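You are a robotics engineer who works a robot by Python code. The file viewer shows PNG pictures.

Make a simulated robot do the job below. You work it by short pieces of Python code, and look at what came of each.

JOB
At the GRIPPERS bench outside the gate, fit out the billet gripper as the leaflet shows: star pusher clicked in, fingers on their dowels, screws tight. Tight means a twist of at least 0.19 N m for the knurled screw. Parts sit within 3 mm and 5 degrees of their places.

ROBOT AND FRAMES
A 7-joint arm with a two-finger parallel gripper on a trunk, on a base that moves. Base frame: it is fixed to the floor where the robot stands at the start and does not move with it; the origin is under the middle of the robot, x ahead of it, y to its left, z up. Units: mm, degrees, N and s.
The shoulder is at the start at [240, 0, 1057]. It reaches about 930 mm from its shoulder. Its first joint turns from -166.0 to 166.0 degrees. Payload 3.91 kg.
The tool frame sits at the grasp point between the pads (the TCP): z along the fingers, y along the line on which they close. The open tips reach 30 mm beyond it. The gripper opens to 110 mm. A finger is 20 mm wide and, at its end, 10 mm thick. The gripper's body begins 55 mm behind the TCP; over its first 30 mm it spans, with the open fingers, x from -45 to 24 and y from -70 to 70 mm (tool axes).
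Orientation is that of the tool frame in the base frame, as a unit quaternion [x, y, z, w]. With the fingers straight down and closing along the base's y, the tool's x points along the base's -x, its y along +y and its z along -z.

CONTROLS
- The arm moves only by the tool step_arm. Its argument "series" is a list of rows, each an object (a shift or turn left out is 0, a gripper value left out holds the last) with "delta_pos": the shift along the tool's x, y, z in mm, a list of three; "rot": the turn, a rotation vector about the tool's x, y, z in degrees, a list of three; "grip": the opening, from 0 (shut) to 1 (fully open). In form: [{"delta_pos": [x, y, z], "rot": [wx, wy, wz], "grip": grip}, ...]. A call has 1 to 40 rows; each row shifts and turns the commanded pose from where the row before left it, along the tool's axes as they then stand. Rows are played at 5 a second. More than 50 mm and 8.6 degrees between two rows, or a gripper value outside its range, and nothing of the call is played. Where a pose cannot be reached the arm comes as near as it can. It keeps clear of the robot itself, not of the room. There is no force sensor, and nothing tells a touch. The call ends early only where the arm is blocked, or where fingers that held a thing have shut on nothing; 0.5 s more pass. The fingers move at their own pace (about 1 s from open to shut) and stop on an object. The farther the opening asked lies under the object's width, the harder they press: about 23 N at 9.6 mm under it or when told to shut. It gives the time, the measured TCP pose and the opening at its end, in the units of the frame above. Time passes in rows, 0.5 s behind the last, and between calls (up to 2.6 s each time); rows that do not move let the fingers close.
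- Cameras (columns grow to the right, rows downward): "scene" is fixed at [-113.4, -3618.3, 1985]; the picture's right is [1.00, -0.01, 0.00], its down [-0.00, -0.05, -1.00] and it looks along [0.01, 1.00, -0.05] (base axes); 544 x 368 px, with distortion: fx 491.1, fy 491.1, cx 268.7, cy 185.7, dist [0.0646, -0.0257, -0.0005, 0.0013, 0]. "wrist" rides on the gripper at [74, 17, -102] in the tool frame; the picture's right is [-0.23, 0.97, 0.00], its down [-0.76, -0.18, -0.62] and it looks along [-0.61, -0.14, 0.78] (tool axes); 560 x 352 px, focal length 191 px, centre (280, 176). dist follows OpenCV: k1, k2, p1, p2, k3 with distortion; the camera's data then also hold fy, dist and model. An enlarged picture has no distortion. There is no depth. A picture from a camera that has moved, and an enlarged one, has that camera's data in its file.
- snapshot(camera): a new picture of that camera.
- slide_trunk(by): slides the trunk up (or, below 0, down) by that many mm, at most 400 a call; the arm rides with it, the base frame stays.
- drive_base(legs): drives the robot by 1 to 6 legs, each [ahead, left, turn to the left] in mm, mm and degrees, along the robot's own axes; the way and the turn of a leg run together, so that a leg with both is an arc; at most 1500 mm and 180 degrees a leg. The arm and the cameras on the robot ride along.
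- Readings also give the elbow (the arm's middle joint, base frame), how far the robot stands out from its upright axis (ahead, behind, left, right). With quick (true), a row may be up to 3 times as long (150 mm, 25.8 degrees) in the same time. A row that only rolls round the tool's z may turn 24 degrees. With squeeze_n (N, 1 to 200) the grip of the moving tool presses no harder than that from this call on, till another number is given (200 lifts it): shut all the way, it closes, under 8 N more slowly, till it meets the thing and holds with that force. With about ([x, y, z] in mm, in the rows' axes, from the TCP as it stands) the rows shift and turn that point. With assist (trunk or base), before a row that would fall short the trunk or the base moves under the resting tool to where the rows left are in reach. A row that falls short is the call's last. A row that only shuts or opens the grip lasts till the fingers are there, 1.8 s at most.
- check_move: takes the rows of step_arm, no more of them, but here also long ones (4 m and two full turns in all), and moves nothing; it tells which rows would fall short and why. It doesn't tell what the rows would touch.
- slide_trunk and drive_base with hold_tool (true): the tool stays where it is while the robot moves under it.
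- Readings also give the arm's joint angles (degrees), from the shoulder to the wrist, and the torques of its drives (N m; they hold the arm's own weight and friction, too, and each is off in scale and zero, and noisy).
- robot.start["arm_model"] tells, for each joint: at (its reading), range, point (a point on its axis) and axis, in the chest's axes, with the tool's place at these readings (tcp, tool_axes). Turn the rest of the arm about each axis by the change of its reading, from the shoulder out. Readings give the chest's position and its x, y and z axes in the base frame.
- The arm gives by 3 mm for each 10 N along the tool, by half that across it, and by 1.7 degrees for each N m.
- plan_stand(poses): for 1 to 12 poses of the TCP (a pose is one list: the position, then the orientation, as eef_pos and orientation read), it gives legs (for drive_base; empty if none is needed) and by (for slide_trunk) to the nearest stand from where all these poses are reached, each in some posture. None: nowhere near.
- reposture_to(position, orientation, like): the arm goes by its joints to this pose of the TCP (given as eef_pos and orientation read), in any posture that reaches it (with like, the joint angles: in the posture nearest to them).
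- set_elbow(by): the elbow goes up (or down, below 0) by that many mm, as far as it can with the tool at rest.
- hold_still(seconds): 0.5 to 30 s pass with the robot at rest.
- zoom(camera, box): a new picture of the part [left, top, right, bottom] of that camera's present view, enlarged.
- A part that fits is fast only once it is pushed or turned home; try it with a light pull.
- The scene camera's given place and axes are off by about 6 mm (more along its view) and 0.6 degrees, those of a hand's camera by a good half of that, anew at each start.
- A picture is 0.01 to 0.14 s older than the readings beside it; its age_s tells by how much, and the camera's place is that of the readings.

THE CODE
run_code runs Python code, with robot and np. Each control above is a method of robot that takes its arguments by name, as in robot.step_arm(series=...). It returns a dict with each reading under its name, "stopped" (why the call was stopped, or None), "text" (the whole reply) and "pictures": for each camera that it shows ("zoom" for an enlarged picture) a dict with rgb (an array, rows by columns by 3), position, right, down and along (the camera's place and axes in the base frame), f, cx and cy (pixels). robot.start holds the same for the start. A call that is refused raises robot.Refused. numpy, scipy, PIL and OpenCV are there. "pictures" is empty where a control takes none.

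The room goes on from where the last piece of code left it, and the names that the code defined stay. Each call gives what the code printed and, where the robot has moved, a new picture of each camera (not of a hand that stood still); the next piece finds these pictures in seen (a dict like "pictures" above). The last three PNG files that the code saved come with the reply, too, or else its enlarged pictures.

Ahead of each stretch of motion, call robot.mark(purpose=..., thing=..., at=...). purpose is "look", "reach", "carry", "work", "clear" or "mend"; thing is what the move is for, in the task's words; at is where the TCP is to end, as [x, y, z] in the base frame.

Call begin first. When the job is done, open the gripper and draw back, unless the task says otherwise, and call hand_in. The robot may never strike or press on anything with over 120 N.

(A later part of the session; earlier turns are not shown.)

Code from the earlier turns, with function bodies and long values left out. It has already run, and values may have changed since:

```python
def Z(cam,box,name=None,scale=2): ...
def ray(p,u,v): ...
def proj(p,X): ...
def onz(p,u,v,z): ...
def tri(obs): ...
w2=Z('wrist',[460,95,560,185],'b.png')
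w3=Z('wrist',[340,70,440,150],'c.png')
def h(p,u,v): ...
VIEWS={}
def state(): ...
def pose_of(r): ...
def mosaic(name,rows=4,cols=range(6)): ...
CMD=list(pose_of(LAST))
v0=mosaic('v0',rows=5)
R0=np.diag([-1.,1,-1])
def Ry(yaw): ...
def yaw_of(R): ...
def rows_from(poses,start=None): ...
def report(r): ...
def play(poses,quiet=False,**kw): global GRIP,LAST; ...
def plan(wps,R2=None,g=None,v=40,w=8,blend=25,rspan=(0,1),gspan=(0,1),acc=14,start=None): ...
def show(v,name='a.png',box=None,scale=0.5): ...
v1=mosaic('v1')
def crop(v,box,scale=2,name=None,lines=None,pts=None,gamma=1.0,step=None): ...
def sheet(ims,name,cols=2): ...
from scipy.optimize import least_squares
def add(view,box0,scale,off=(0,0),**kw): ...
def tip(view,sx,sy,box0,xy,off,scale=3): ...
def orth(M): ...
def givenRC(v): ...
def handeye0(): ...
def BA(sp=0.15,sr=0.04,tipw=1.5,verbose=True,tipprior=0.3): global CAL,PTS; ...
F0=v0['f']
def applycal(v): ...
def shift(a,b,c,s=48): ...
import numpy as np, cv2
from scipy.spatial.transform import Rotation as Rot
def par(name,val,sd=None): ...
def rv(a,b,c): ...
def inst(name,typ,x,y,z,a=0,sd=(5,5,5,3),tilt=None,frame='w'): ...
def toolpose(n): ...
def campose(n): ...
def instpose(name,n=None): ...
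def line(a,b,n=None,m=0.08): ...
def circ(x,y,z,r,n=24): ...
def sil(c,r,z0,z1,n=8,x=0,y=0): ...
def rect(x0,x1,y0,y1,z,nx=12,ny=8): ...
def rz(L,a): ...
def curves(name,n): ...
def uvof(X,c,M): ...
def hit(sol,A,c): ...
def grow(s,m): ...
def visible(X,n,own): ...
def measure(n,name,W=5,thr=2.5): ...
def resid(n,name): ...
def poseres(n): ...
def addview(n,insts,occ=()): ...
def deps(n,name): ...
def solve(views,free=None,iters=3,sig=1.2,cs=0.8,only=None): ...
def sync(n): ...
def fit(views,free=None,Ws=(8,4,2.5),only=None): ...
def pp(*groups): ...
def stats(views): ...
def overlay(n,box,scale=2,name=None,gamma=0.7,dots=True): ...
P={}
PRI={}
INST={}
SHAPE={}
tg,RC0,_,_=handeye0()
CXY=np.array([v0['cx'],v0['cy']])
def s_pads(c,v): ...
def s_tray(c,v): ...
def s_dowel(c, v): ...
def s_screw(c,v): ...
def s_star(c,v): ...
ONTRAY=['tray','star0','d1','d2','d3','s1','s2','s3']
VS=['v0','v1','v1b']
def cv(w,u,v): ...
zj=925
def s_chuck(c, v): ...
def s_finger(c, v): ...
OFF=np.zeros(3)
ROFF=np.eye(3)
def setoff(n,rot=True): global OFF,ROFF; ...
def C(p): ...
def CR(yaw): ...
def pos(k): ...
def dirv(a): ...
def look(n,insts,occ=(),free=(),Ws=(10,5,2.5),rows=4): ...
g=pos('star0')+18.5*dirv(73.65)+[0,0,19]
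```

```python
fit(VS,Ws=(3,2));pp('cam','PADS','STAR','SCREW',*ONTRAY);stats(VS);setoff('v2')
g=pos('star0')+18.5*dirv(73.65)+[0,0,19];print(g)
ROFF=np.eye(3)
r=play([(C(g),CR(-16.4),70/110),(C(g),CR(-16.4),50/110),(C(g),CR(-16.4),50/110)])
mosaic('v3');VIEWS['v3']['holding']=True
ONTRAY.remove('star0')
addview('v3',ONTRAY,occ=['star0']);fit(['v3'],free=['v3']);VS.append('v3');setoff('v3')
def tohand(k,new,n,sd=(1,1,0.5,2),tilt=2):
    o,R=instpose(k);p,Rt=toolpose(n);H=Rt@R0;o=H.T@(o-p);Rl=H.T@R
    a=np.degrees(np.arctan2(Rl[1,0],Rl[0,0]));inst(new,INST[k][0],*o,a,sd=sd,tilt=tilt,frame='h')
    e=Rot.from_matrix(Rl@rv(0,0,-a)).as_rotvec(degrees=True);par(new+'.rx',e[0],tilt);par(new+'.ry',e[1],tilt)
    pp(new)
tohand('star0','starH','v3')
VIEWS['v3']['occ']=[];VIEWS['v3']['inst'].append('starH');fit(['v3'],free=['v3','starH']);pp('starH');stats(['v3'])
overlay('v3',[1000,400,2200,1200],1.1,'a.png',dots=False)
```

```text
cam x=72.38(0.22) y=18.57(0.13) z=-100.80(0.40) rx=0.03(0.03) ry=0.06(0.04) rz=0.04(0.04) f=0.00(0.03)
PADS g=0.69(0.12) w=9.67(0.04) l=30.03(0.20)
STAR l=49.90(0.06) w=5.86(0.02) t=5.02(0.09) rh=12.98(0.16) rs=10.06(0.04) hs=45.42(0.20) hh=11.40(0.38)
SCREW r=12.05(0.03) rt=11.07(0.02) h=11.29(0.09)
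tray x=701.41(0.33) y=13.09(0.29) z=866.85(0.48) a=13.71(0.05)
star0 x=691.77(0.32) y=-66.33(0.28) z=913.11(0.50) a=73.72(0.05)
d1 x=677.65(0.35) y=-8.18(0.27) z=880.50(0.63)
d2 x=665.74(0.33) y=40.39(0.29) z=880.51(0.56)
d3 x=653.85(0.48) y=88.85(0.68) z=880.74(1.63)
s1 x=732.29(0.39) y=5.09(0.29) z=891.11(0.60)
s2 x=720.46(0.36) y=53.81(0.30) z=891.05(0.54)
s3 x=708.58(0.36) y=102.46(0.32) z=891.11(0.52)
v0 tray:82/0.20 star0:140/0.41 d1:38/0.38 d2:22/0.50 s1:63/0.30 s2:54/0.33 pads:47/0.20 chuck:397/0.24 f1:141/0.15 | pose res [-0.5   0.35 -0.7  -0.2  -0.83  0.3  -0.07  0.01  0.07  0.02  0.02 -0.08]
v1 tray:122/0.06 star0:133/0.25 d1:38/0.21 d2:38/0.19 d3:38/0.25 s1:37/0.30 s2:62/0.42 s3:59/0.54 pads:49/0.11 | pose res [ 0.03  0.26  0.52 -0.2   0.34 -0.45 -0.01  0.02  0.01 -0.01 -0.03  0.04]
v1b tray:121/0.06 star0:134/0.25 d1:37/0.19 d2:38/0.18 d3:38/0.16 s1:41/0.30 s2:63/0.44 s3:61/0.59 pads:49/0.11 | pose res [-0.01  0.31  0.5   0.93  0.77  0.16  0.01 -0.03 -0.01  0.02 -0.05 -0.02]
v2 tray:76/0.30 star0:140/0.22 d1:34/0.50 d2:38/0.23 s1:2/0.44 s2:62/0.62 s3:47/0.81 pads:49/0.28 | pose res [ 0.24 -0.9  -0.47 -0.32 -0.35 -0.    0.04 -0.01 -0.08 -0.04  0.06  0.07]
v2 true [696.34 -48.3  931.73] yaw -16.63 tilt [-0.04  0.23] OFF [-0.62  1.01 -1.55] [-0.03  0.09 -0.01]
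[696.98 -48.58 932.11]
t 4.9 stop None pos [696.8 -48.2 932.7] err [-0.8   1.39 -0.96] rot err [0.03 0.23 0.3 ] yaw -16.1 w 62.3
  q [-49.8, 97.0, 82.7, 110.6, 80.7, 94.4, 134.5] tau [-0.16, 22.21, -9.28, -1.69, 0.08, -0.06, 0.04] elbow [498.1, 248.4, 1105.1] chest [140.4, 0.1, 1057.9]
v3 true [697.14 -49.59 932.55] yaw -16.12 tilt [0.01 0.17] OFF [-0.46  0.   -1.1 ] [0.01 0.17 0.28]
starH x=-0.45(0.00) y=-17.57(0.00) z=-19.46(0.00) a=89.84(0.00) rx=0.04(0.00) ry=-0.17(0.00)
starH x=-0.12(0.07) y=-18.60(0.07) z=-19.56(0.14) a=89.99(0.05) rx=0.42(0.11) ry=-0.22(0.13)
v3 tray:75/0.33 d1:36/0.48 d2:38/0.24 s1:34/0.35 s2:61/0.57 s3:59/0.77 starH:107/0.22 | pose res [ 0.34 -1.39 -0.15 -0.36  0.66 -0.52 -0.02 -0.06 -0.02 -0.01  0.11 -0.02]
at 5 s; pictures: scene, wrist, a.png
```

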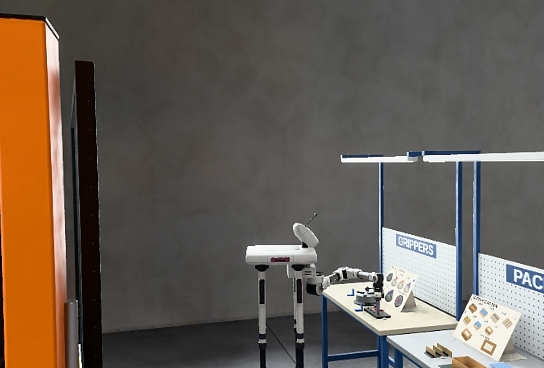

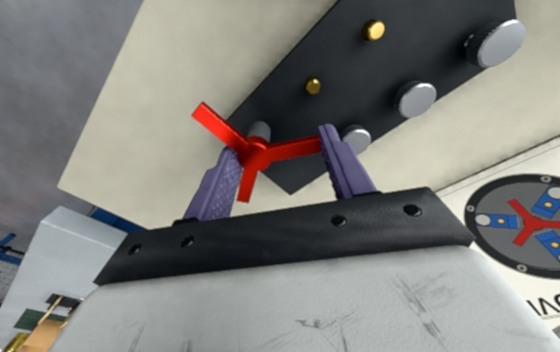

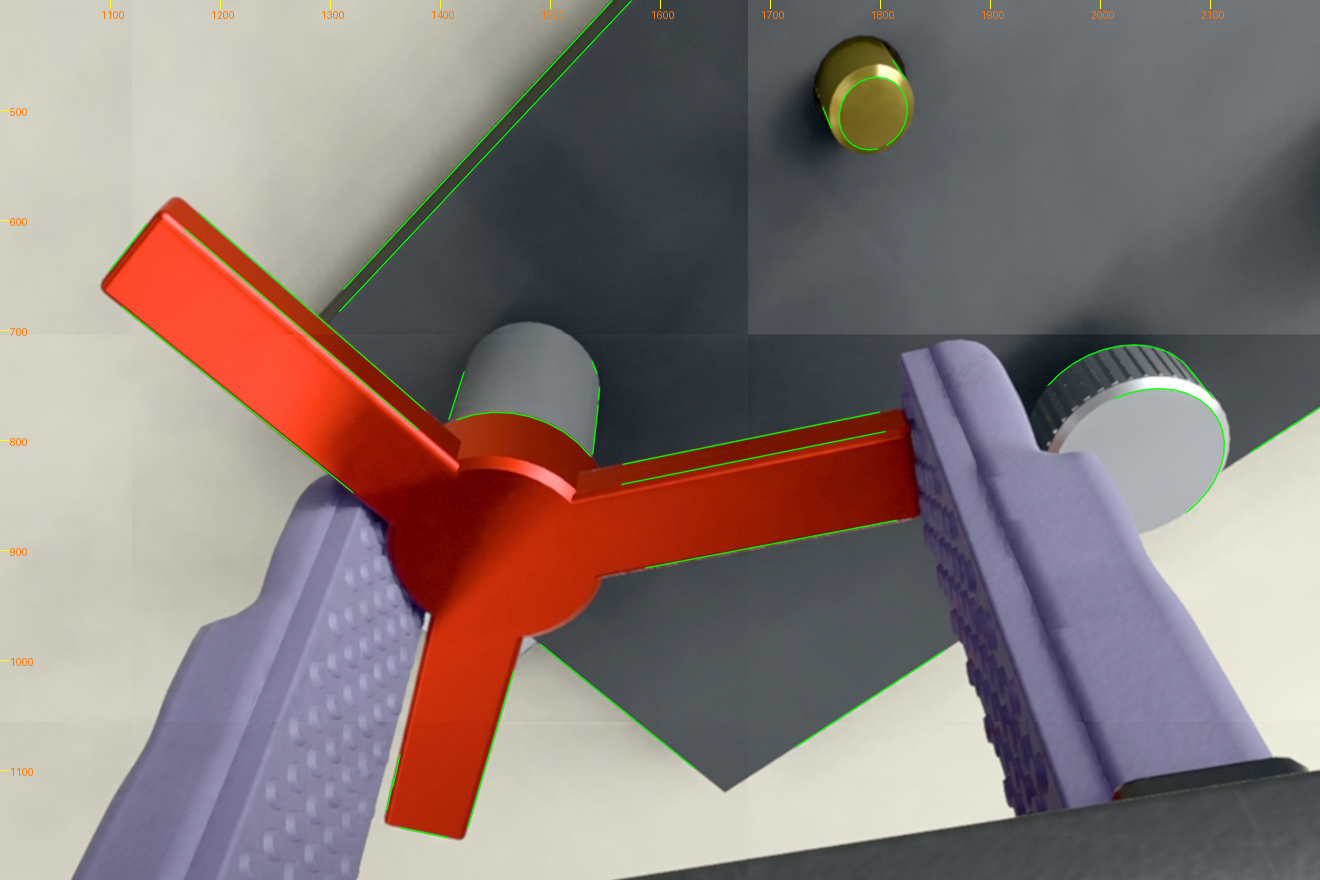

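```python
tgt=np.array([688.8,316.8,0])+18.6*dirv(73.65);tgt[2]=1030
ps=plan([CMD[0]+[0,0,60],C([696,120,1050]),C([tgt[0],tgt[1]-20,1050]),C(tgt)],CR(-16.4),v=45,acc=8,blend=40)
print(len(ps),robot.check_move(series=rows_from(ps))['text']);print(np.array([p[0] for p in ps]))
robot.mark(purpose='carry',thing='star pusher',at=[round(tgt[0],1),round(tgt[1],1),976])
r=play(ps)
mosaic('v4');VIEWS['v4']['holding']=True
addview('v4',['chuck','starH']);VS.append('v4')
overlay('v4',[600,0,3200,1200],0.6,'a.png',dots=False)
sz=Z('scene',[335,255,425,316],'b.png')
```

```text
15 would fall short: row 11, 12, 13, 14 (row 11: joint 6, 7 at its end (1 is at the shoulder); short by 32.0 mm and 0.0 degrees; another posture of the arm reaches the last pose; with assist the robot looks for a place from which the rows are in reach)
[[ 697.6   -49.59  941.41]
 [ 697.6   -49.59  956.91]
 [ 697.58  -46.29  979.71]
 [ 697.43  -24.61 1001.04]
 [ 697.19   11.73 1014.43]
 [ 696.91   53.03 1028.42]
 [ 696.63   94.44 1042.07]
 [ 696.27  137.25 1050.04]
 [ 695.84  180.82 1051.1 ]
 [ 695.4   224.43 1051.1 ]
 [ 695.01  263.19 1051.1 ]
 [ 694.71  294.18 1050.36]
 [ 694.52  316.92 1045.83]
 [ 694.49  329.16 1036.59]
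 [ 694.49  334.65 1031.1 ]]
t 7.6 stop None pos [ 693.3  229.9 1052.3] err [  -1.19 -104.75   21.2 ] rot err [0.24 0.14 0.58] yaw -16.1 w 62.3
  q [-71.4, 94.4, 64.3, 92.9, 83.9, 115.5, 172.4] tau [-0.02, 26.94, -8.57, -0.6, 0.0, -0.13, 0.0] elbow [383.5, 327.3, 1099.6] chest [140.4, 0.0, 1058.1]
at 8 s; pictures: scene, wrist, a.png, b.png
```

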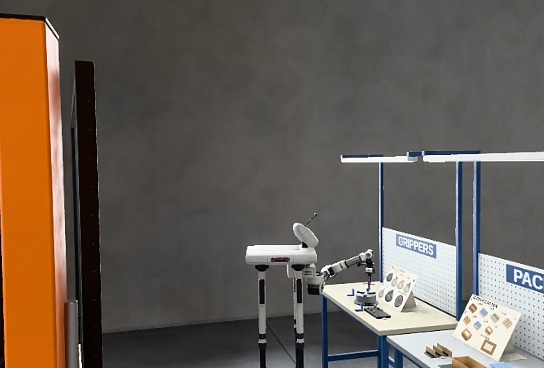

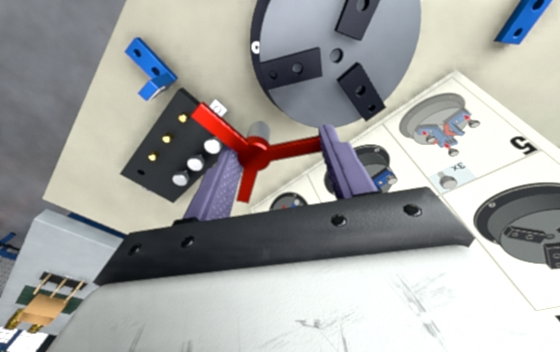

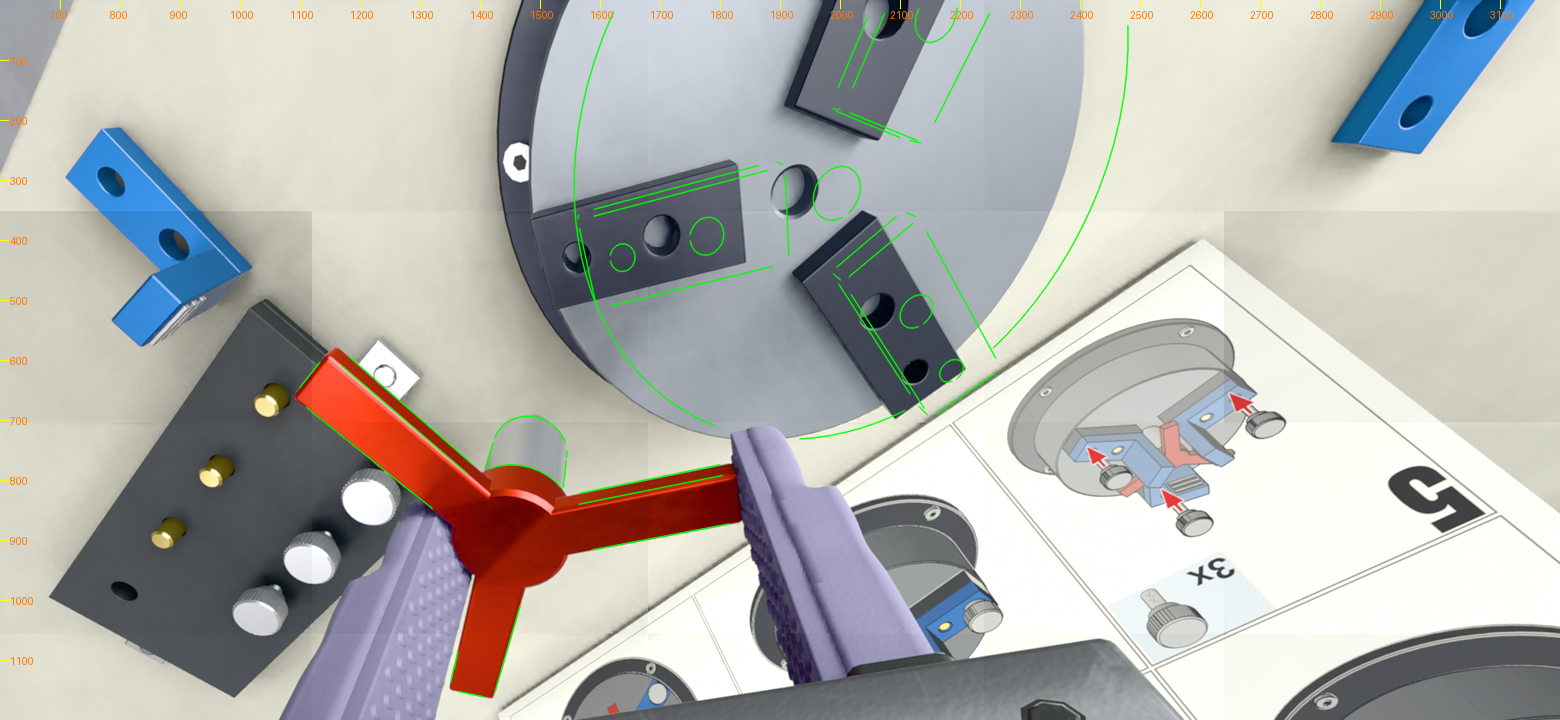

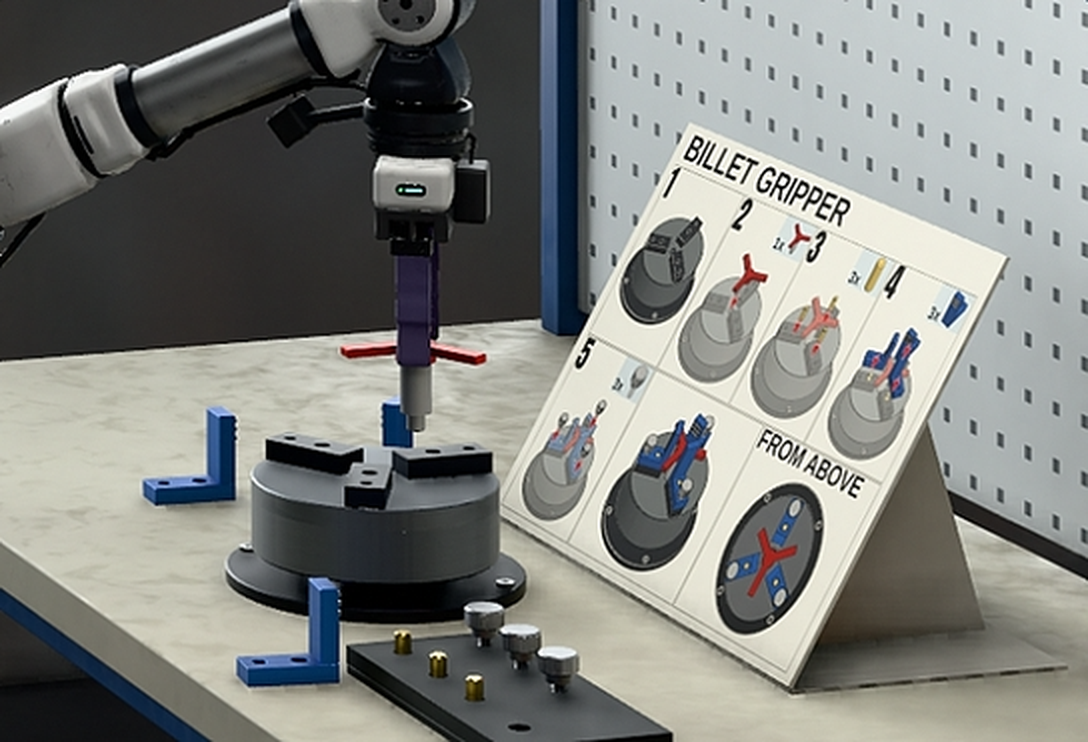

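```python
print(r['text']);v4=VIEWS['v4'];print(v4['given']['position']-v4['R']@np.array([P['giv.'+k] for k in 'xyz']),v4['p'])
v4['p']=v4['given']['position']-v4['R']@np.array([P['giv.'+k] for k in 'xyz']);v4['R']=givenRC(v4)@RC0.T
print(yaw_of(v4['R']))
addview('v4',ONTRAY+['starH'],occ=['chuck','f1']);fit(['v4'],free=['v4'],Ws=(20,10,5,2.5));setoff('v4');stats(['v4'])
v4['inst']+=['chuck','f1'];v4['occ']=[]
overlay('v4',[600,0,3200,1200],0.6,'a.png',dots=False)
```

```text
clock: 7.6
eef_pos: [693.3, 229.9, 1052.3]
orientation: [0.14, 0.99, 0.002, 0.0]
grip_width: 62.3
joint angles: [-71.4, 94.4, 64.3, 92.9, 83.9, 115.5, 172.4]
joint torques: [-0.02, 26.94, -8.57, -0.6, 0.0, -0.13, 0.0]
elbow: [383.5, 327.3, 1099.6]
out of reach, approached as far as the arm can: row 11 (row 11: joint 6, 7 at its end (1 is at the shoulder); short by 33.0 mm and 0.0 degrees)
joints allow a turn about the tool's z of: [0.0, -320.0]
trunk travel left (down, up): [-572.0, 110.0]
robot x, y, heading: [1.1, 1.7, 0.0]
stands out: [743.0, 340.0, 393.0, 340.0]
chest position: [140.4, 0.0, 1058.1]
chest axes: [[1.0, 0.0, 0.0], [0.0, 1.0, 0.0001], [0.0, -0.0001, 1.0]]
[ 694.48  230.25 1052.27] [ 693.3  229.9 1052.3]
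-16.30874084192048
v4 true [ 694.02  230.25 1052.76] yaw -16.23 tilt [0.18 0.06] OFF [  -0.47 -104.4    21.66] [0.2  0.23 0.45]
v4 tray:87/0.09 d1:38/0.60 d2:38/0.99 d3:38/1.41 s1:65/0.29 s2:60/0.47 s3:45/0.45 starH:118/0.49 | pose res [-0.46 -0.01  0.49 -0.2   0.23  0.57 -0.05  0.06  0.08 -0.02  0.03  0.03]
at 8 s; pictures: a.png
```

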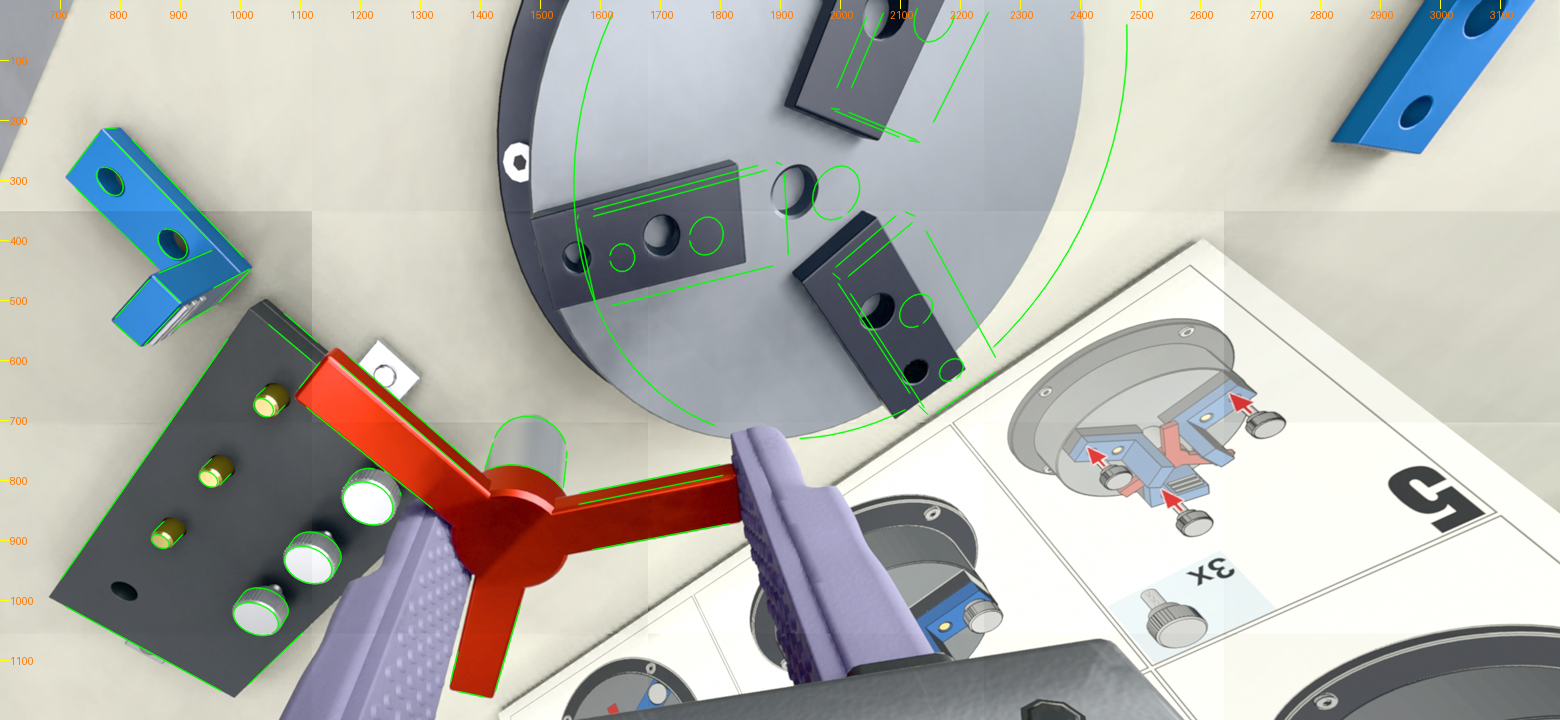

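```python
X,res=tri([(v0,*proj(v0,pos('chuck')+43.54*dirv(13.63))),(v4,600+877/0.6,311/0.6)]);print(X,res)
s=np.linalg.norm(X-v0['position'])/np.linalg.norm(pos('chuck')+43.54*dirv(13.63)-v0['position']);print(s)
c=v0['position']+s*(pos('chuck')-v0['position']);inst('chuck','chuck',*c,13.65)
for k in('r0','r1','w','hj','rd','rs','R','hb','Rb','hd','hs','hc'): par('CHUCK.'+k,P['CHUCK.'+k]*s,PRI['CHUCK.'+k][1])
fit(['v0','v4'],free=['chuck','CHUCK'],Ws=(8,4),only=['chuck'])
fit(VS,Ws=(4,2.5,2));pp('cam','CHUCK','FINGER','chuck','f1',*ONTRAY,'starH');stats(VS)
overlay('v4',[1450,0,2300,720],1.7,'a.png')
crop(v4,[1640,240,2160,600],3,'b.png',gamma=0.7)
for k,uv,z in[('in',(1417,112),862),('out',(1480,14),862),('c1',(1421,153),862),('c2',(1362,146),862),('c3',(1331,142),850),('leaf',(1203,238),851)]: print(k,onz(v4,600+uv[0]/0.6,uv[1]/0.6,z))
print('edge',onz(v0,2910,20,850),onz(v0,1200,872,850),onz(v1,766,918,850))
```

```text
[722.4 317.1 932.5] [0. 0.]
0.9651654080015242
cam x=72.42(0.18) y=18.64(0.11) z=-100.81(0.32) rx=0.05(0.03) ry=0.04(0.03) rz=0.06(0.03) f=0.00(0.03)
CHUCK r0=18.13(0.03) r1=78.74(0.09) w=12.80(0.02) hj=14.04(0.12) rd=41.93(0.06) rs=67.83(0.09) R=80.99(0.07) hb=76.23(0.28) Rb=97.96(0.16) hd=5.30(0.03) hs=4.07(0.05) hc=7.22(0.05) ce=0.41(0.12) cd=0.13(0.12) cr=1.08(0.09)
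FINGER x0=-22.01(0.10) x1=36.75(0.11) xu=-10.70(0.11) w=12.82(0.04) t=11.67(0.25) hu=47.37(0.23) ds=25.97(0.12) hd=5.54(0.06) hs=4.64(0.06) ce=0.20(0.17) cd=0.23(0.19)
chuck x=681.63(0.33) y=307.04(0.28) z=933.04(0.42) a=13.61(0.04)
f1 x=590.42(0.28) y=96.28(0.24) z=860.99(0.43) a=186.05(0.11)
tray x=701.48(0.26) y=13.34(0.23) z=866.89(0.38) a=13.67(0.04)
d1 x=677.79(0.26) y=-7.93(0.22) z=880.21(0.40)
d2 x=665.92(0.26) y=40.73(0.22) z=880.17(0.39)
d3 x=654.12(0.27) y=89.35(0.23) z=880.17(0.40)
s1 x=732.20(0.27) y=5.28(0.23) z=891.21(0.39)
s2 x=720.38(0.27) y=53.93(0.23) z=891.19(0.39)
s3 x=708.55(0.27) y=102.55(0.23) z=891.21(0.39)
starH x=-0.08(0.17) y=-18.60(0.08) z=-19.54(0.32) a=89.90(0.05) rx=0.35(0.08) ry=-0.21(0.10)
v0 tray:82/0.28 star0:132/0.45 d1:36/0.51 d2:21/0.55 s1:61/0.21 s2:53/0.18 pads:47/0.22 chuck:394/0.32 f1:141/0.23 | pose res [-0.48  0.76 -0.73  0.01 -0.73  0.36 -0.07  0.03  0.05  0.02  0.02 -0.1 ]
v1 tray:123/0.06 star0:118/0.38 d1:36/0.19 d2:36/0.18 d3:36/0.18 s1:37/0.26 s2:61/0.18 s3:56/0.20 pads:49/0.16 | pose res [ 0.06  0.51  0.51 -0.1   0.22 -0.4   0.01  0.03 -0.   -0.   -0.04  0.04]
v1b tray:121/0.07 star0:120/0.34 d1:35/0.19 d2:36/0.19 d3:36/0.16 s1:40/0.21 s2:61/0.17 s3:58/0.27 pads:49/0.18 | pose res [ 0.02  0.55  0.49  1.03  0.64  0.21  0.03 -0.02 -0.02  0.03 -0.06 -0.03]
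v2 tray:76/0.31 star0:125/0.23 d1:33/0.51 d2:36/0.22 s1:2/0.60 s2:62/0.27 s3:54/0.41 pads:49/0.24 | pose res [ 0.28 -0.7  -0.5  -0.23 -0.53  0.02  0.06 -0.01 -0.09 -0.03  0.04  0.06]
v3 tray:75/0.28 d1:34/0.54 d2:36/0.20 s1:34/0.20 s2:62/0.30 s3:58/0.46 starH:104/0.30 | pose res [ 0.4  -1.17 -0.2  -0.25  0.52 -0.52 -0.01 -0.05 -0.03 -0.01  0.09 -0.02]
v4 tray:87/0.10 d1:35/0.14 d2:35/0.33 d3:36/0.29 s1:65/0.25 s2:61/0.32 s3:47/0.47 starH:117/0.25 chuck:338/0.37 f1:136/0.40 | pose res [-0.48  0.01  0.26 -0.26 -0.13  0.34 -0.04  0.01  0.08 -0.01 -0.04  0.04]
in [779.51 517.77 862.  ]
out [757.22 531.2  862.  ]
c1 [795.32 521.27 862.  ]
c2 [782.09 502.08 862.  ]
c3 [781.06 501.29 850.  ]
leaf [793.8  458.57 851.  ]
edge [480.7  273.33 850.  ] [ 617.21 -275.    850.  ] [ 635.05 -340.94  850.  ]
at 8 s; pictures: a.png, b.png
```

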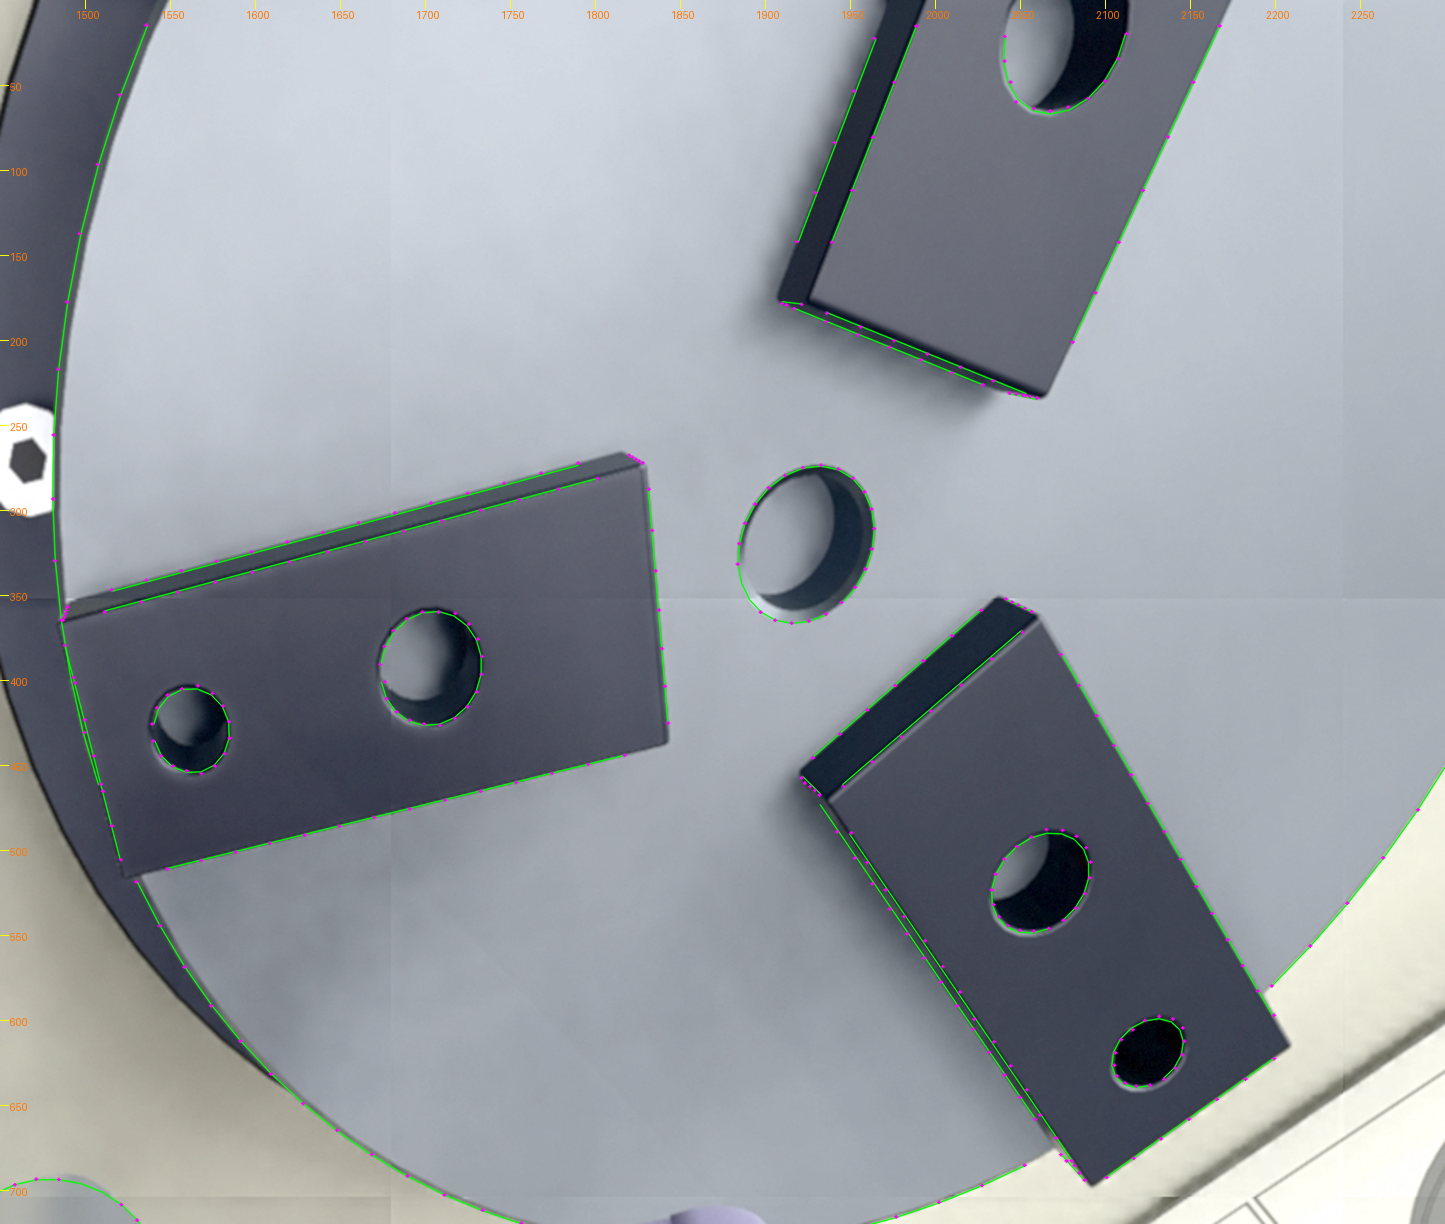

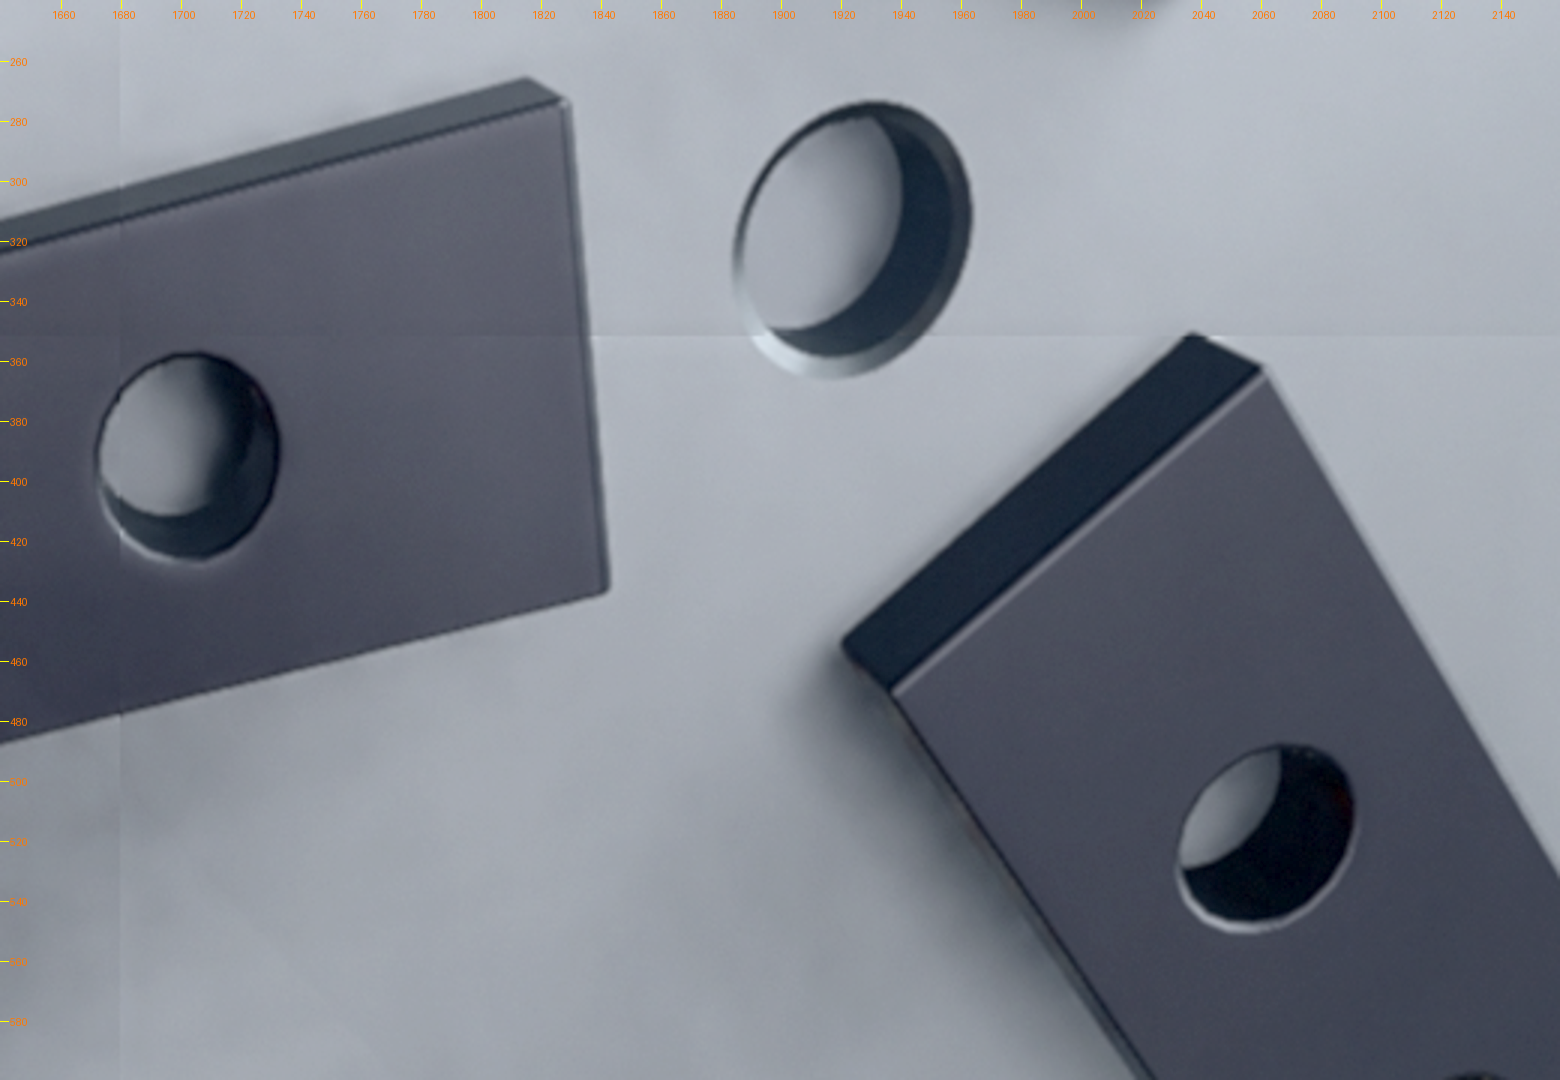

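```python
AM=robot.start['arm_model']
def fk(q,chest):
    R=np.eye(3);t=np.zeros(3);pts=[]
    for i in range(7):
        a=np.array(AM['axis'][i]);a=a/np.linalg.norm(a);p=np.array(AM['point'][i]);pts.append(R@p+t+chest)
        Ri=rv(*(a*(q[i]-AM['at'][i])));t=t+R@(p-Ri@p);R=R@Ri
    return R@np.array(AM['tcp'])+t+chest,R@np.array(AM['tool_axes']).T,pts
print(fk(r['joint angles'],np.array(r['chest position']))[0],r['eef_pos'])
def ik(p,yaw,chest,ez,q0=(-50,97,82,110,80,94,100)):
    def f(q):
        a,R,pts=fk(np.r_[q,0],chest);return np.r_[a-p,(R[:,2]-[0,0,-1])*300,pts[3][2]-ez]
    s=least_squares(f,q0[:6]);a,R,pts=fk(np.r_[s.x,0],chest)
    return s.x.round(0),'yaw range',np.round([yaw_of(R)%360-172,yaw_of(R)%360+172]),'elbow',pts[3].round(0),round(s.cost,2)
W=dict(here=(694,230,1052),star=(687,325,985),d1=(678,-8,900),s3=(708,102,910),f1=(606,98,910),f2=(620,470,910),f3=(793,509,910),f3up=(793,509,1050),jA=(662,242,980),jB=(748,323,980),jC=(635,356,980),jCup=(660,330,1060))
for by,tz in((250,100),(330,100),(330,0)):
    print(by,tz)
    for k,p in W.items(): print('  ',k,*ik(np.array(p),0,np.array([140,by,1058+tz]),1058+tz+40))
```

```text
[ 694.45  230.49 1053.48] [693.3, 229.9, 1052.3]
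250 100
   here [-53.  95.  79. 111.  81.  99.] yaw range [-51. 293.] elbow [ 481.  517. 1198.] 0.0
   star [-66.  96.  89. 113.  84.  88.] yaw range [-39. 305.] elbow [ 415.  564. 1198.] 0.0
   d1 [-18.  98. 104. 101.  85.  75.] yaw range [-73. 271.] elbow [ 590.  330. 1198.] 0.0
   s3 [-34.  98. 102. 105.  86.  76.] yaw range [-62. 282.] elbow [ 557.  420. 1198.] 0.0
   f1 [-38.  97. 101. 124.  90.  77.] yaw range [-77. 267.] elbow [ 543.  444. 1198.] 0.0
   f2 [-87.  97. 101. 116.  88.  76.] yaw range [-20. 324.] elbow [ 295.  605. 1198.] 0.0
   f3 [-61.  98. 107.  76.  78.  75.] yaw range [ -4. 340.] elbow [ 443.  547. 1198.] 0.0
   f3up [-62.  96.  82.  74.  87.  99.] yaw range [ -4. 340.] elbow [ 438.  550. 1198.] 0.0
   jA [-59.  96.  89. 120.  84.  87.] yaw range [-53. 291.] elbow [ 455.  538. 1198.] 0.0
   jB [-59.  97.  91. 101.  84.  87.] yaw range [-34. 310.] elbow [ 457.  537. 1198.] 0.0
   jC [-76.  96.  89. 122.  84.  87.] yaw range [-38. 306.] elbow [ 359.  589. 1198.] 0.0
   jCup [-69.  95.  77. 116.  79. 100.] yaw range [-41. 303.] elbow [ 400.  572. 1198.] 0.0
330 100
   here [-42.  95.  79. 109.  81.  99.] yaw range [-60. 284.] elbow [ 528.  546. 1198.] 0.0
   star [-57.  96.  89. 115.  84.  88.] yaw range [-50. 294.] elbow [ 465.  610. 1198.] 0.0
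   d1 [ -6.  98. 106.  91.  82.  74.] yaw range [-75. 269.] elbow [ 600.  333. 1198.] 0.0
   s3 [-22.  98. 103.  99.  84.  76.] yaw range [-67. 277.] elbow [ 585.  432. 1198.] 0.0
   f1 [-25.  97. 101. 117.  88.  77.] yaw range [-83. 261.] elbow [ 579.  449. 1198.] 0.0
   f2 [-80.  97. 101. 123.  90.  77.] yaw range [-34. 310.] elbow [ 335.  677. 1198.] 0.0
   f3 [-58.  98. 105.  84.  80.  76.] yaw range [-15. 329.] elbow [ 458.  616. 1198.] 0.0
   f3up [-59.  96.  82.  82.  85.  99.] yaw range [-16. 328.] elbow [ 453.  619. 1198.] 0.0
   jA [-47.  96.  90. 118.  84.  87.] yaw range [-62. 282.] elbow [ 508.  569. 1198.] 0.0
   jB [-50.  97.  91. 102.  84.  87.] yaw range [-43. 301.] elbow [ 496.  582. 1198.] 0.0
   jC [-66.  96.  89. 125.  84.  87.] yaw range [-50. 294.] elbow [ 416.  644. 1198.] 0.0
   jCup [-59.  95.  76. 118.  79. 100.] yaw range [-52. 292.] elbow [ 453.  619. 1198.] 0.0
330 0
   here [-37.  94.  63. 103.  80. 115.] yaw range [-61. 283.] elbow [ 546.  519. 1098.] 0.0
   star [-55.  95.  73. 111.  79. 104.] yaw range [-50. 294.] elbow [ 474.  603. 1098.] 0.0
   d1 [-8. 96. 89. 91. 84. 90.] yaw range [-75. 269.] elbow [ 599.  345. 1098.] 0.0
   s3 [-24.  96.  87.  98.  84.  92.] yaw range [-67. 277.] elbow [ 582.  441. 1098.] 0.0
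   f1 [-26.  96.  85. 117.  82.  92.] yaw range [-83. 261.] elbow [ 576.  458. 1098.] 0.0
   f2 [-82.  96.  84. 122.  82.  92.] yaw range [-33. 311.] elbow [ 325.  679. 1098.] 0.0
   f3 [-60.  96.  89.  84.  84.  92.] yaw range [-16. 328.] elbow [ 450.  622. 1098.] 0.0
   f3up [-53.  94.  64.  75.  93. 116.] yaw range [-14. 330.] elbow [ 480.  598. 1098.] 0.0
   jA [-45.  95.  74. 114.  79. 103.] yaw range [-63. 281.] elbow [ 515.  561. 1098.] 0.0
   jB [-48.  95.  76.  98.  83. 103.] yaw range [-44. 300.] elbow [ 503.  575. 1098.] 0.0
   jC [-64.  95.  72. 121.  77. 103.] yaw range [-51. 293.] elbow [ 426.  638. 1098.] 0.0
   jCup [-53.  94.  60. 111.  75. 116.] yaw range [-54. 290.] elbow [ 481.  597. 1098.] 0.0
at 8 s; pictures: none, as the robot has not moved
```

```python
robot.mark(purpose='carry',thing='star pusher',at=[686.9,324.9,985])
r=robot.slide_trunk(by=100,hold_tool=True);print(r['text'])
if not r['stopped']:
    r=robot.drive_base(legs=[[-15,370,0]],hold_tool=True);print(r['text'])
LAST=r;CMD=list(pose_of(r))
```

```text
clock: 10.5
eef_pos: [695.6, 231.1, 1051.2]
orientation: [0.14, 0.99, 0.001, 0.0]
grip_width: 62.3
joint angles: [-74.5, 85.7, 71.8, 99.5, 91.4, 108.8, 172.1]
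joint torques: [0.14, 26.62, -9.67, -0.25, -0.08, 0.1, 0.01]
elbow: [368.3, 339.6, 1143.9]
trunk travel left (down, up): [-672.0, 10.0]
robot x, y, heading: [1.1, 1.8, 0.0]
stands out: [743.0, 340.0, 406.0, 340.0]
chest position: [140.9, 0.3, 1157.7]
chest axes: [[1.0, 0.0, -0.0004], [0.0, 1.0, -0.0001], [0.0004, 0.0001, 1.0]]
clock: 18.3
eef_pos: [694.6, 227.6, 1052.6]
orientation: [0.141, 0.99, -0.001, 0.002]
grip_width: 62.3
joint angles: [-34.5, 90.0, 75.2, 104.0, 86.5, 104.3, 126.3]
joint torques: [0.26, 25.61, -10.04, -1.02, -0.11, -0.06, 0.04]
elbow: [541.0, 543.1, 1165.6]
trunk travel left (down, up): [-672.0, 10.0]
robot x, y, heading: [-14.3, 370.3, 0.3]
stands out: [756.0, 340.0, 340.0, 340.0]
chest position: [126.1, 367.8, 1157.5]
chest axes: [[1.0, 0.0016, -0.0002], [-0.0016, 1.0, -0.0005], [0.0002, 0.0005, 1.0]]
at 18 s; pictures: scene, wrist
```

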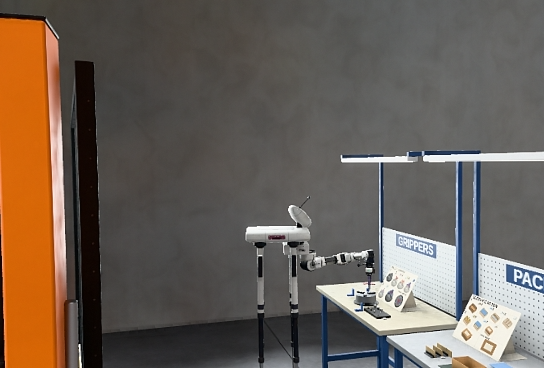

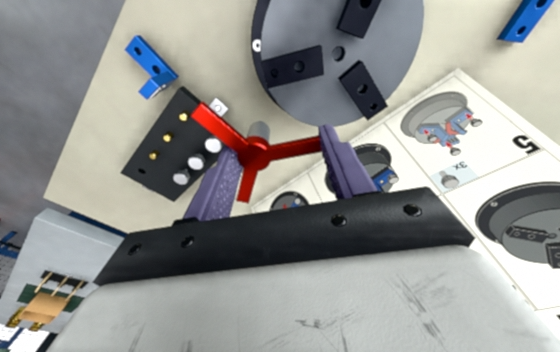

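```python
def look(n,insts,occ=(),free=(),Ws=(14,7,3,2),rows=4,holding=False):
    mosaic(n,rows=rows);VIEWS[n]['holding']=holding;addview(n,insts,occ)
    w=[k for k in insts if INST[k][1]!='h' and k not in free]
    fit([n],free=[n],Ws=Ws,only=w);fit([n],free=[n]+list(free),Ws=(6,3,2) if free else (2,));stats([n])
    if n not in VS: VS.append(n)
    setoff(n,rot=False)
def go(ps,**kw):
    c=robot.check_move(series=rows_from(ps))['text']
    if 'every row is in reach' not in c: raise RuntimeError(c)
    return play(ps,**kw)
look('v5',ONTRAY+['chuck','f1','starH'],holding=True)
def tcp_for(k,target,yaw):  # TCP that puts held instance k's origin at target
    return np.array(target)-rv(0,0,yaw)@np.array([P[k+'.'+a] for a in 'xyz'])
ys=P['chuck.a']+60-P['starH.a']
seat=tcp_for('starH',pos('chuck')+[0,0,-14+46.2],ys);print(seat,ys)
r=go(plan([C(seat+[0,0,55]),C(seat+[0,0,19])],CR(ys),v=30,acc=8,blend=30))
look('v6',['chuck','starH'],holding=True)
o,R=instpose('starH','v6');print('pin tip - bore',o+R@[0,0,-60]-pos('chuck')+[0,0,14])
overlay('v6',[600,0,3200,1200],0.6,'a.png',dots=False)
sz=Z('scene',[335,255,425,316],'b.png')
```

```text
v5 tray:87/0.08 d1:35/0.22 d2:35/0.39 d3:36/0.35 s1:64/0.27 s2:61/0.35 s3:44/0.51 chuck:316/0.41 f1:131/0.48 starH:117/0.31 | pose res [-0.33  1.12 -0.24  0.21  0.07 -0.23  0.13  0.01 -0.   -0.13 -0.04 -0.09]
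v5 true [ 694.27  228.72 1052.36] yaw -16.21 tilt [-0.01 -0.2 ] OFF [-0.33  1.12 -0.24] [ 0.13  0.01 -0.  ]
[686.92 324.87 984.78] -16.2933313279501
t 20.1 stop None pos [ 686.5  324.8 1003.4] err [-0.75  1.05 -0.62] rot err [ 0.26 -0.12 -0.05] yaw -16.8 w 62.3
  q [-50.3, 91.6, 83.4, 111.3, 86.3, 95.4, 135.5] tau [-0.42, 22.7, -9.51, -0.91, 0.15, -0.03, 0.01] elbow [480.9, 622.7, 1174.1] chest [126.1, 367.3, 1157.4]
v6 chuck:288/0.45 starH:118/0.33 | pose res [-0.5  -0.27  0.02 -0.55  0.28 -0.25 -0.03  0.05 -0.    0.07 -0.03  0.01]
v6 true [ 686.    324.53 1003.42] yaw -16.80 tilt [ 0.03 -0.3 ] OFF [-1.25  0.78 -0.6 ] [ 0.23 -0.07 -0.05]
pin tip - bore [-0.34  0.04  4.81]
at 20 s; pictures: scene, wrist, a.png, b.png
```

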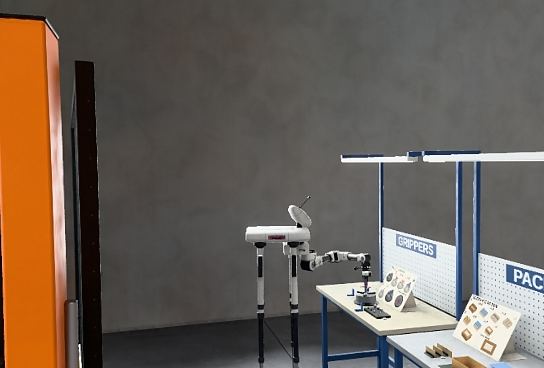

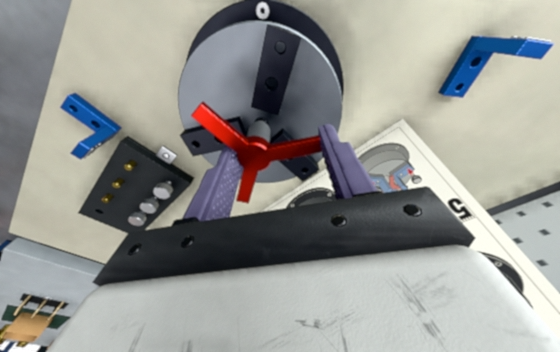

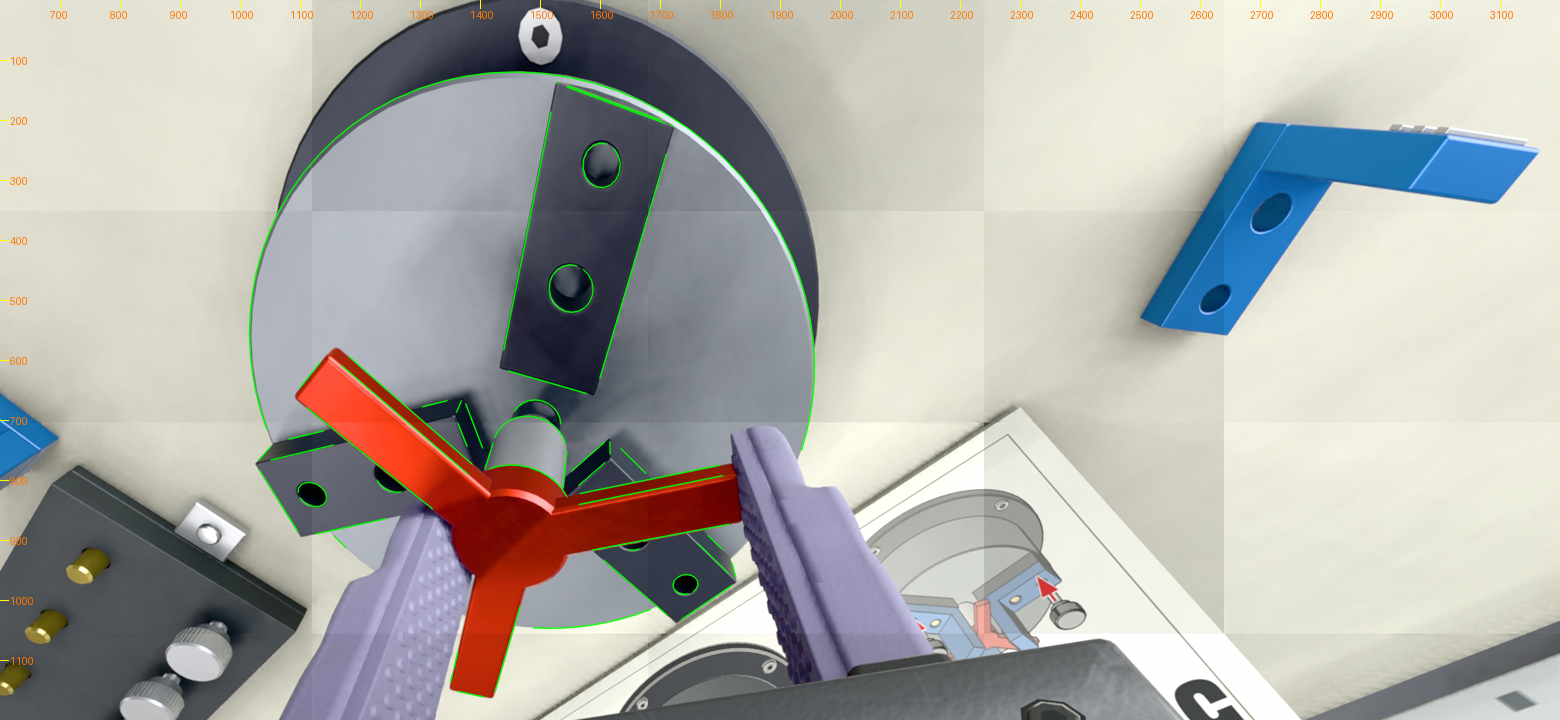

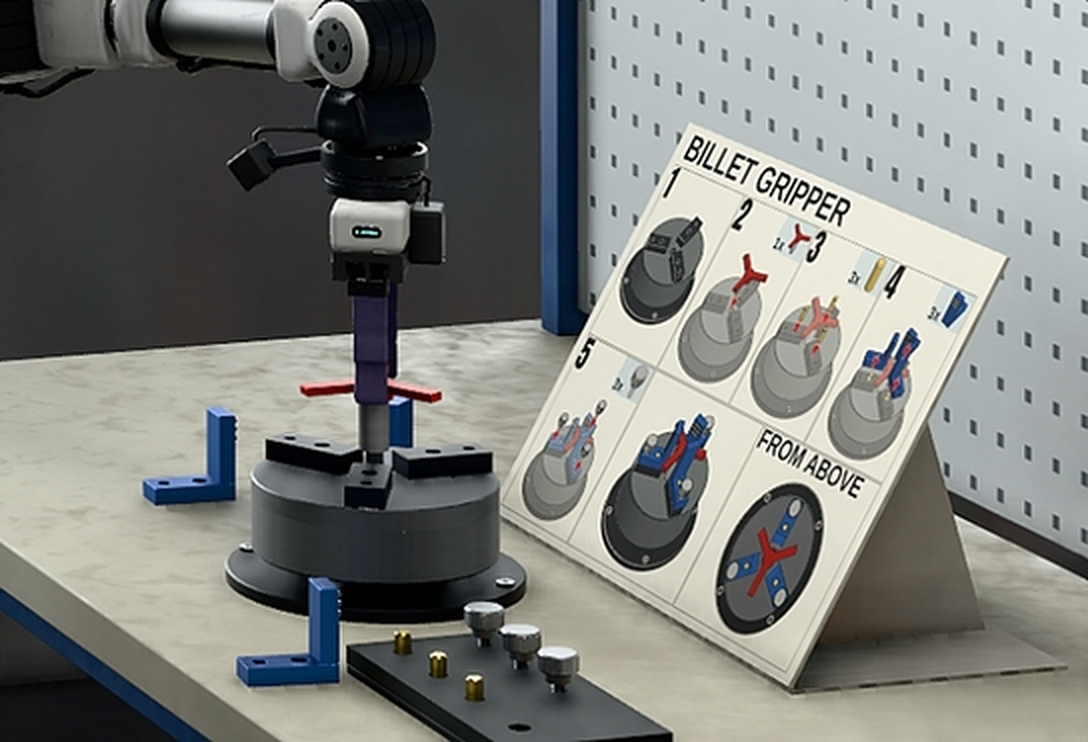

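```python
setoff('v6')
Rs=CR(ys)
robot.mark(purpose='work',thing='star pusher',at=seat.round(1).tolist())
sx=seat+[-0.1,-0.3,0]
r=go([(C(sx+[0,0,dz]),Rs,None) for dz in(16,13,10,7,4,1,-2,-4,-6)])
for k in ('x','y','z','a','rx','ry'): pass
inst('starH2','star',*[P['starH.'+k] for k in 'xyza'],sd=(1,1,3,2),tilt=3,frame='h')
look('v7',['chuck','starH2'],free=['starH2'],holding=True);pp('starH','starH2')
o,R=instpose('starH2','v7');print('shoulder - bore',o+R@[0,0,-46.2]-pos('chuck')+[0,0,14],R[:,2],np.degrees(np.arctan2(R[1,0],R[0,0])))
overlay('v7',[1000,400,2200,1200],1.1,'a.png',dots=False)
sz=Z('scene',[335,255,425,316],'b.png')
```

```text
v6 true [ 686.    324.53 1003.42] yaw -16.80 tilt [ 0.03 -0.3 ] OFF [-1.25  0.78 -0.6 ] [ 0.23 -0.07 -0.05]
t 22.1 stop None pos [686.2 324.5 984.6] err [-1.87  0.7   5.22] rot err [ 0.02  0.08 -0.2 ] yaw -16.4 w 62.3
  q [-50.2, 90.2, 85.4, 111.0, 87.9, 94.1, 135.6] tau [0.31, 18.68, -5.08, -1.26, 0.56, -0.38, -0.07] elbow [484.1, 622.4, 1160.7] chest [123.7, 367.3, 1157.3]
v7 chuck:295/0.51 starH2:118/0.15 | pose res [ 0.65  0.33 -0.48 -0.16 -0.03  0.12 -0.02  0.01  0.05  0.05  0.   -0.06]
v7 true [686.85 324.83 984.12] yaw -16.39 tilt [-0.23  0.16] OFF [-1.23  1.03  4.74] [-0.    0.09 -0.15]
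starH x=-0.08(0.17) y=-18.60(0.08) z=-19.54(0.32) a=89.90(0.05) rx=0.35(0.08) ry=-0.21(0.10)
starH2 x=-0.06(0.06) y=-18.58(0.06) z=-19.49(0.13) a=89.94(0.05) rx=0.32(0.10) ry=-0.21(0.10)
shoulder - bore [-0.03 -0.08 -0.52] [-0. -0.  1.] 73.54420626143377
at 22 s; pictures: scene, wrist, a.png, b.png
```

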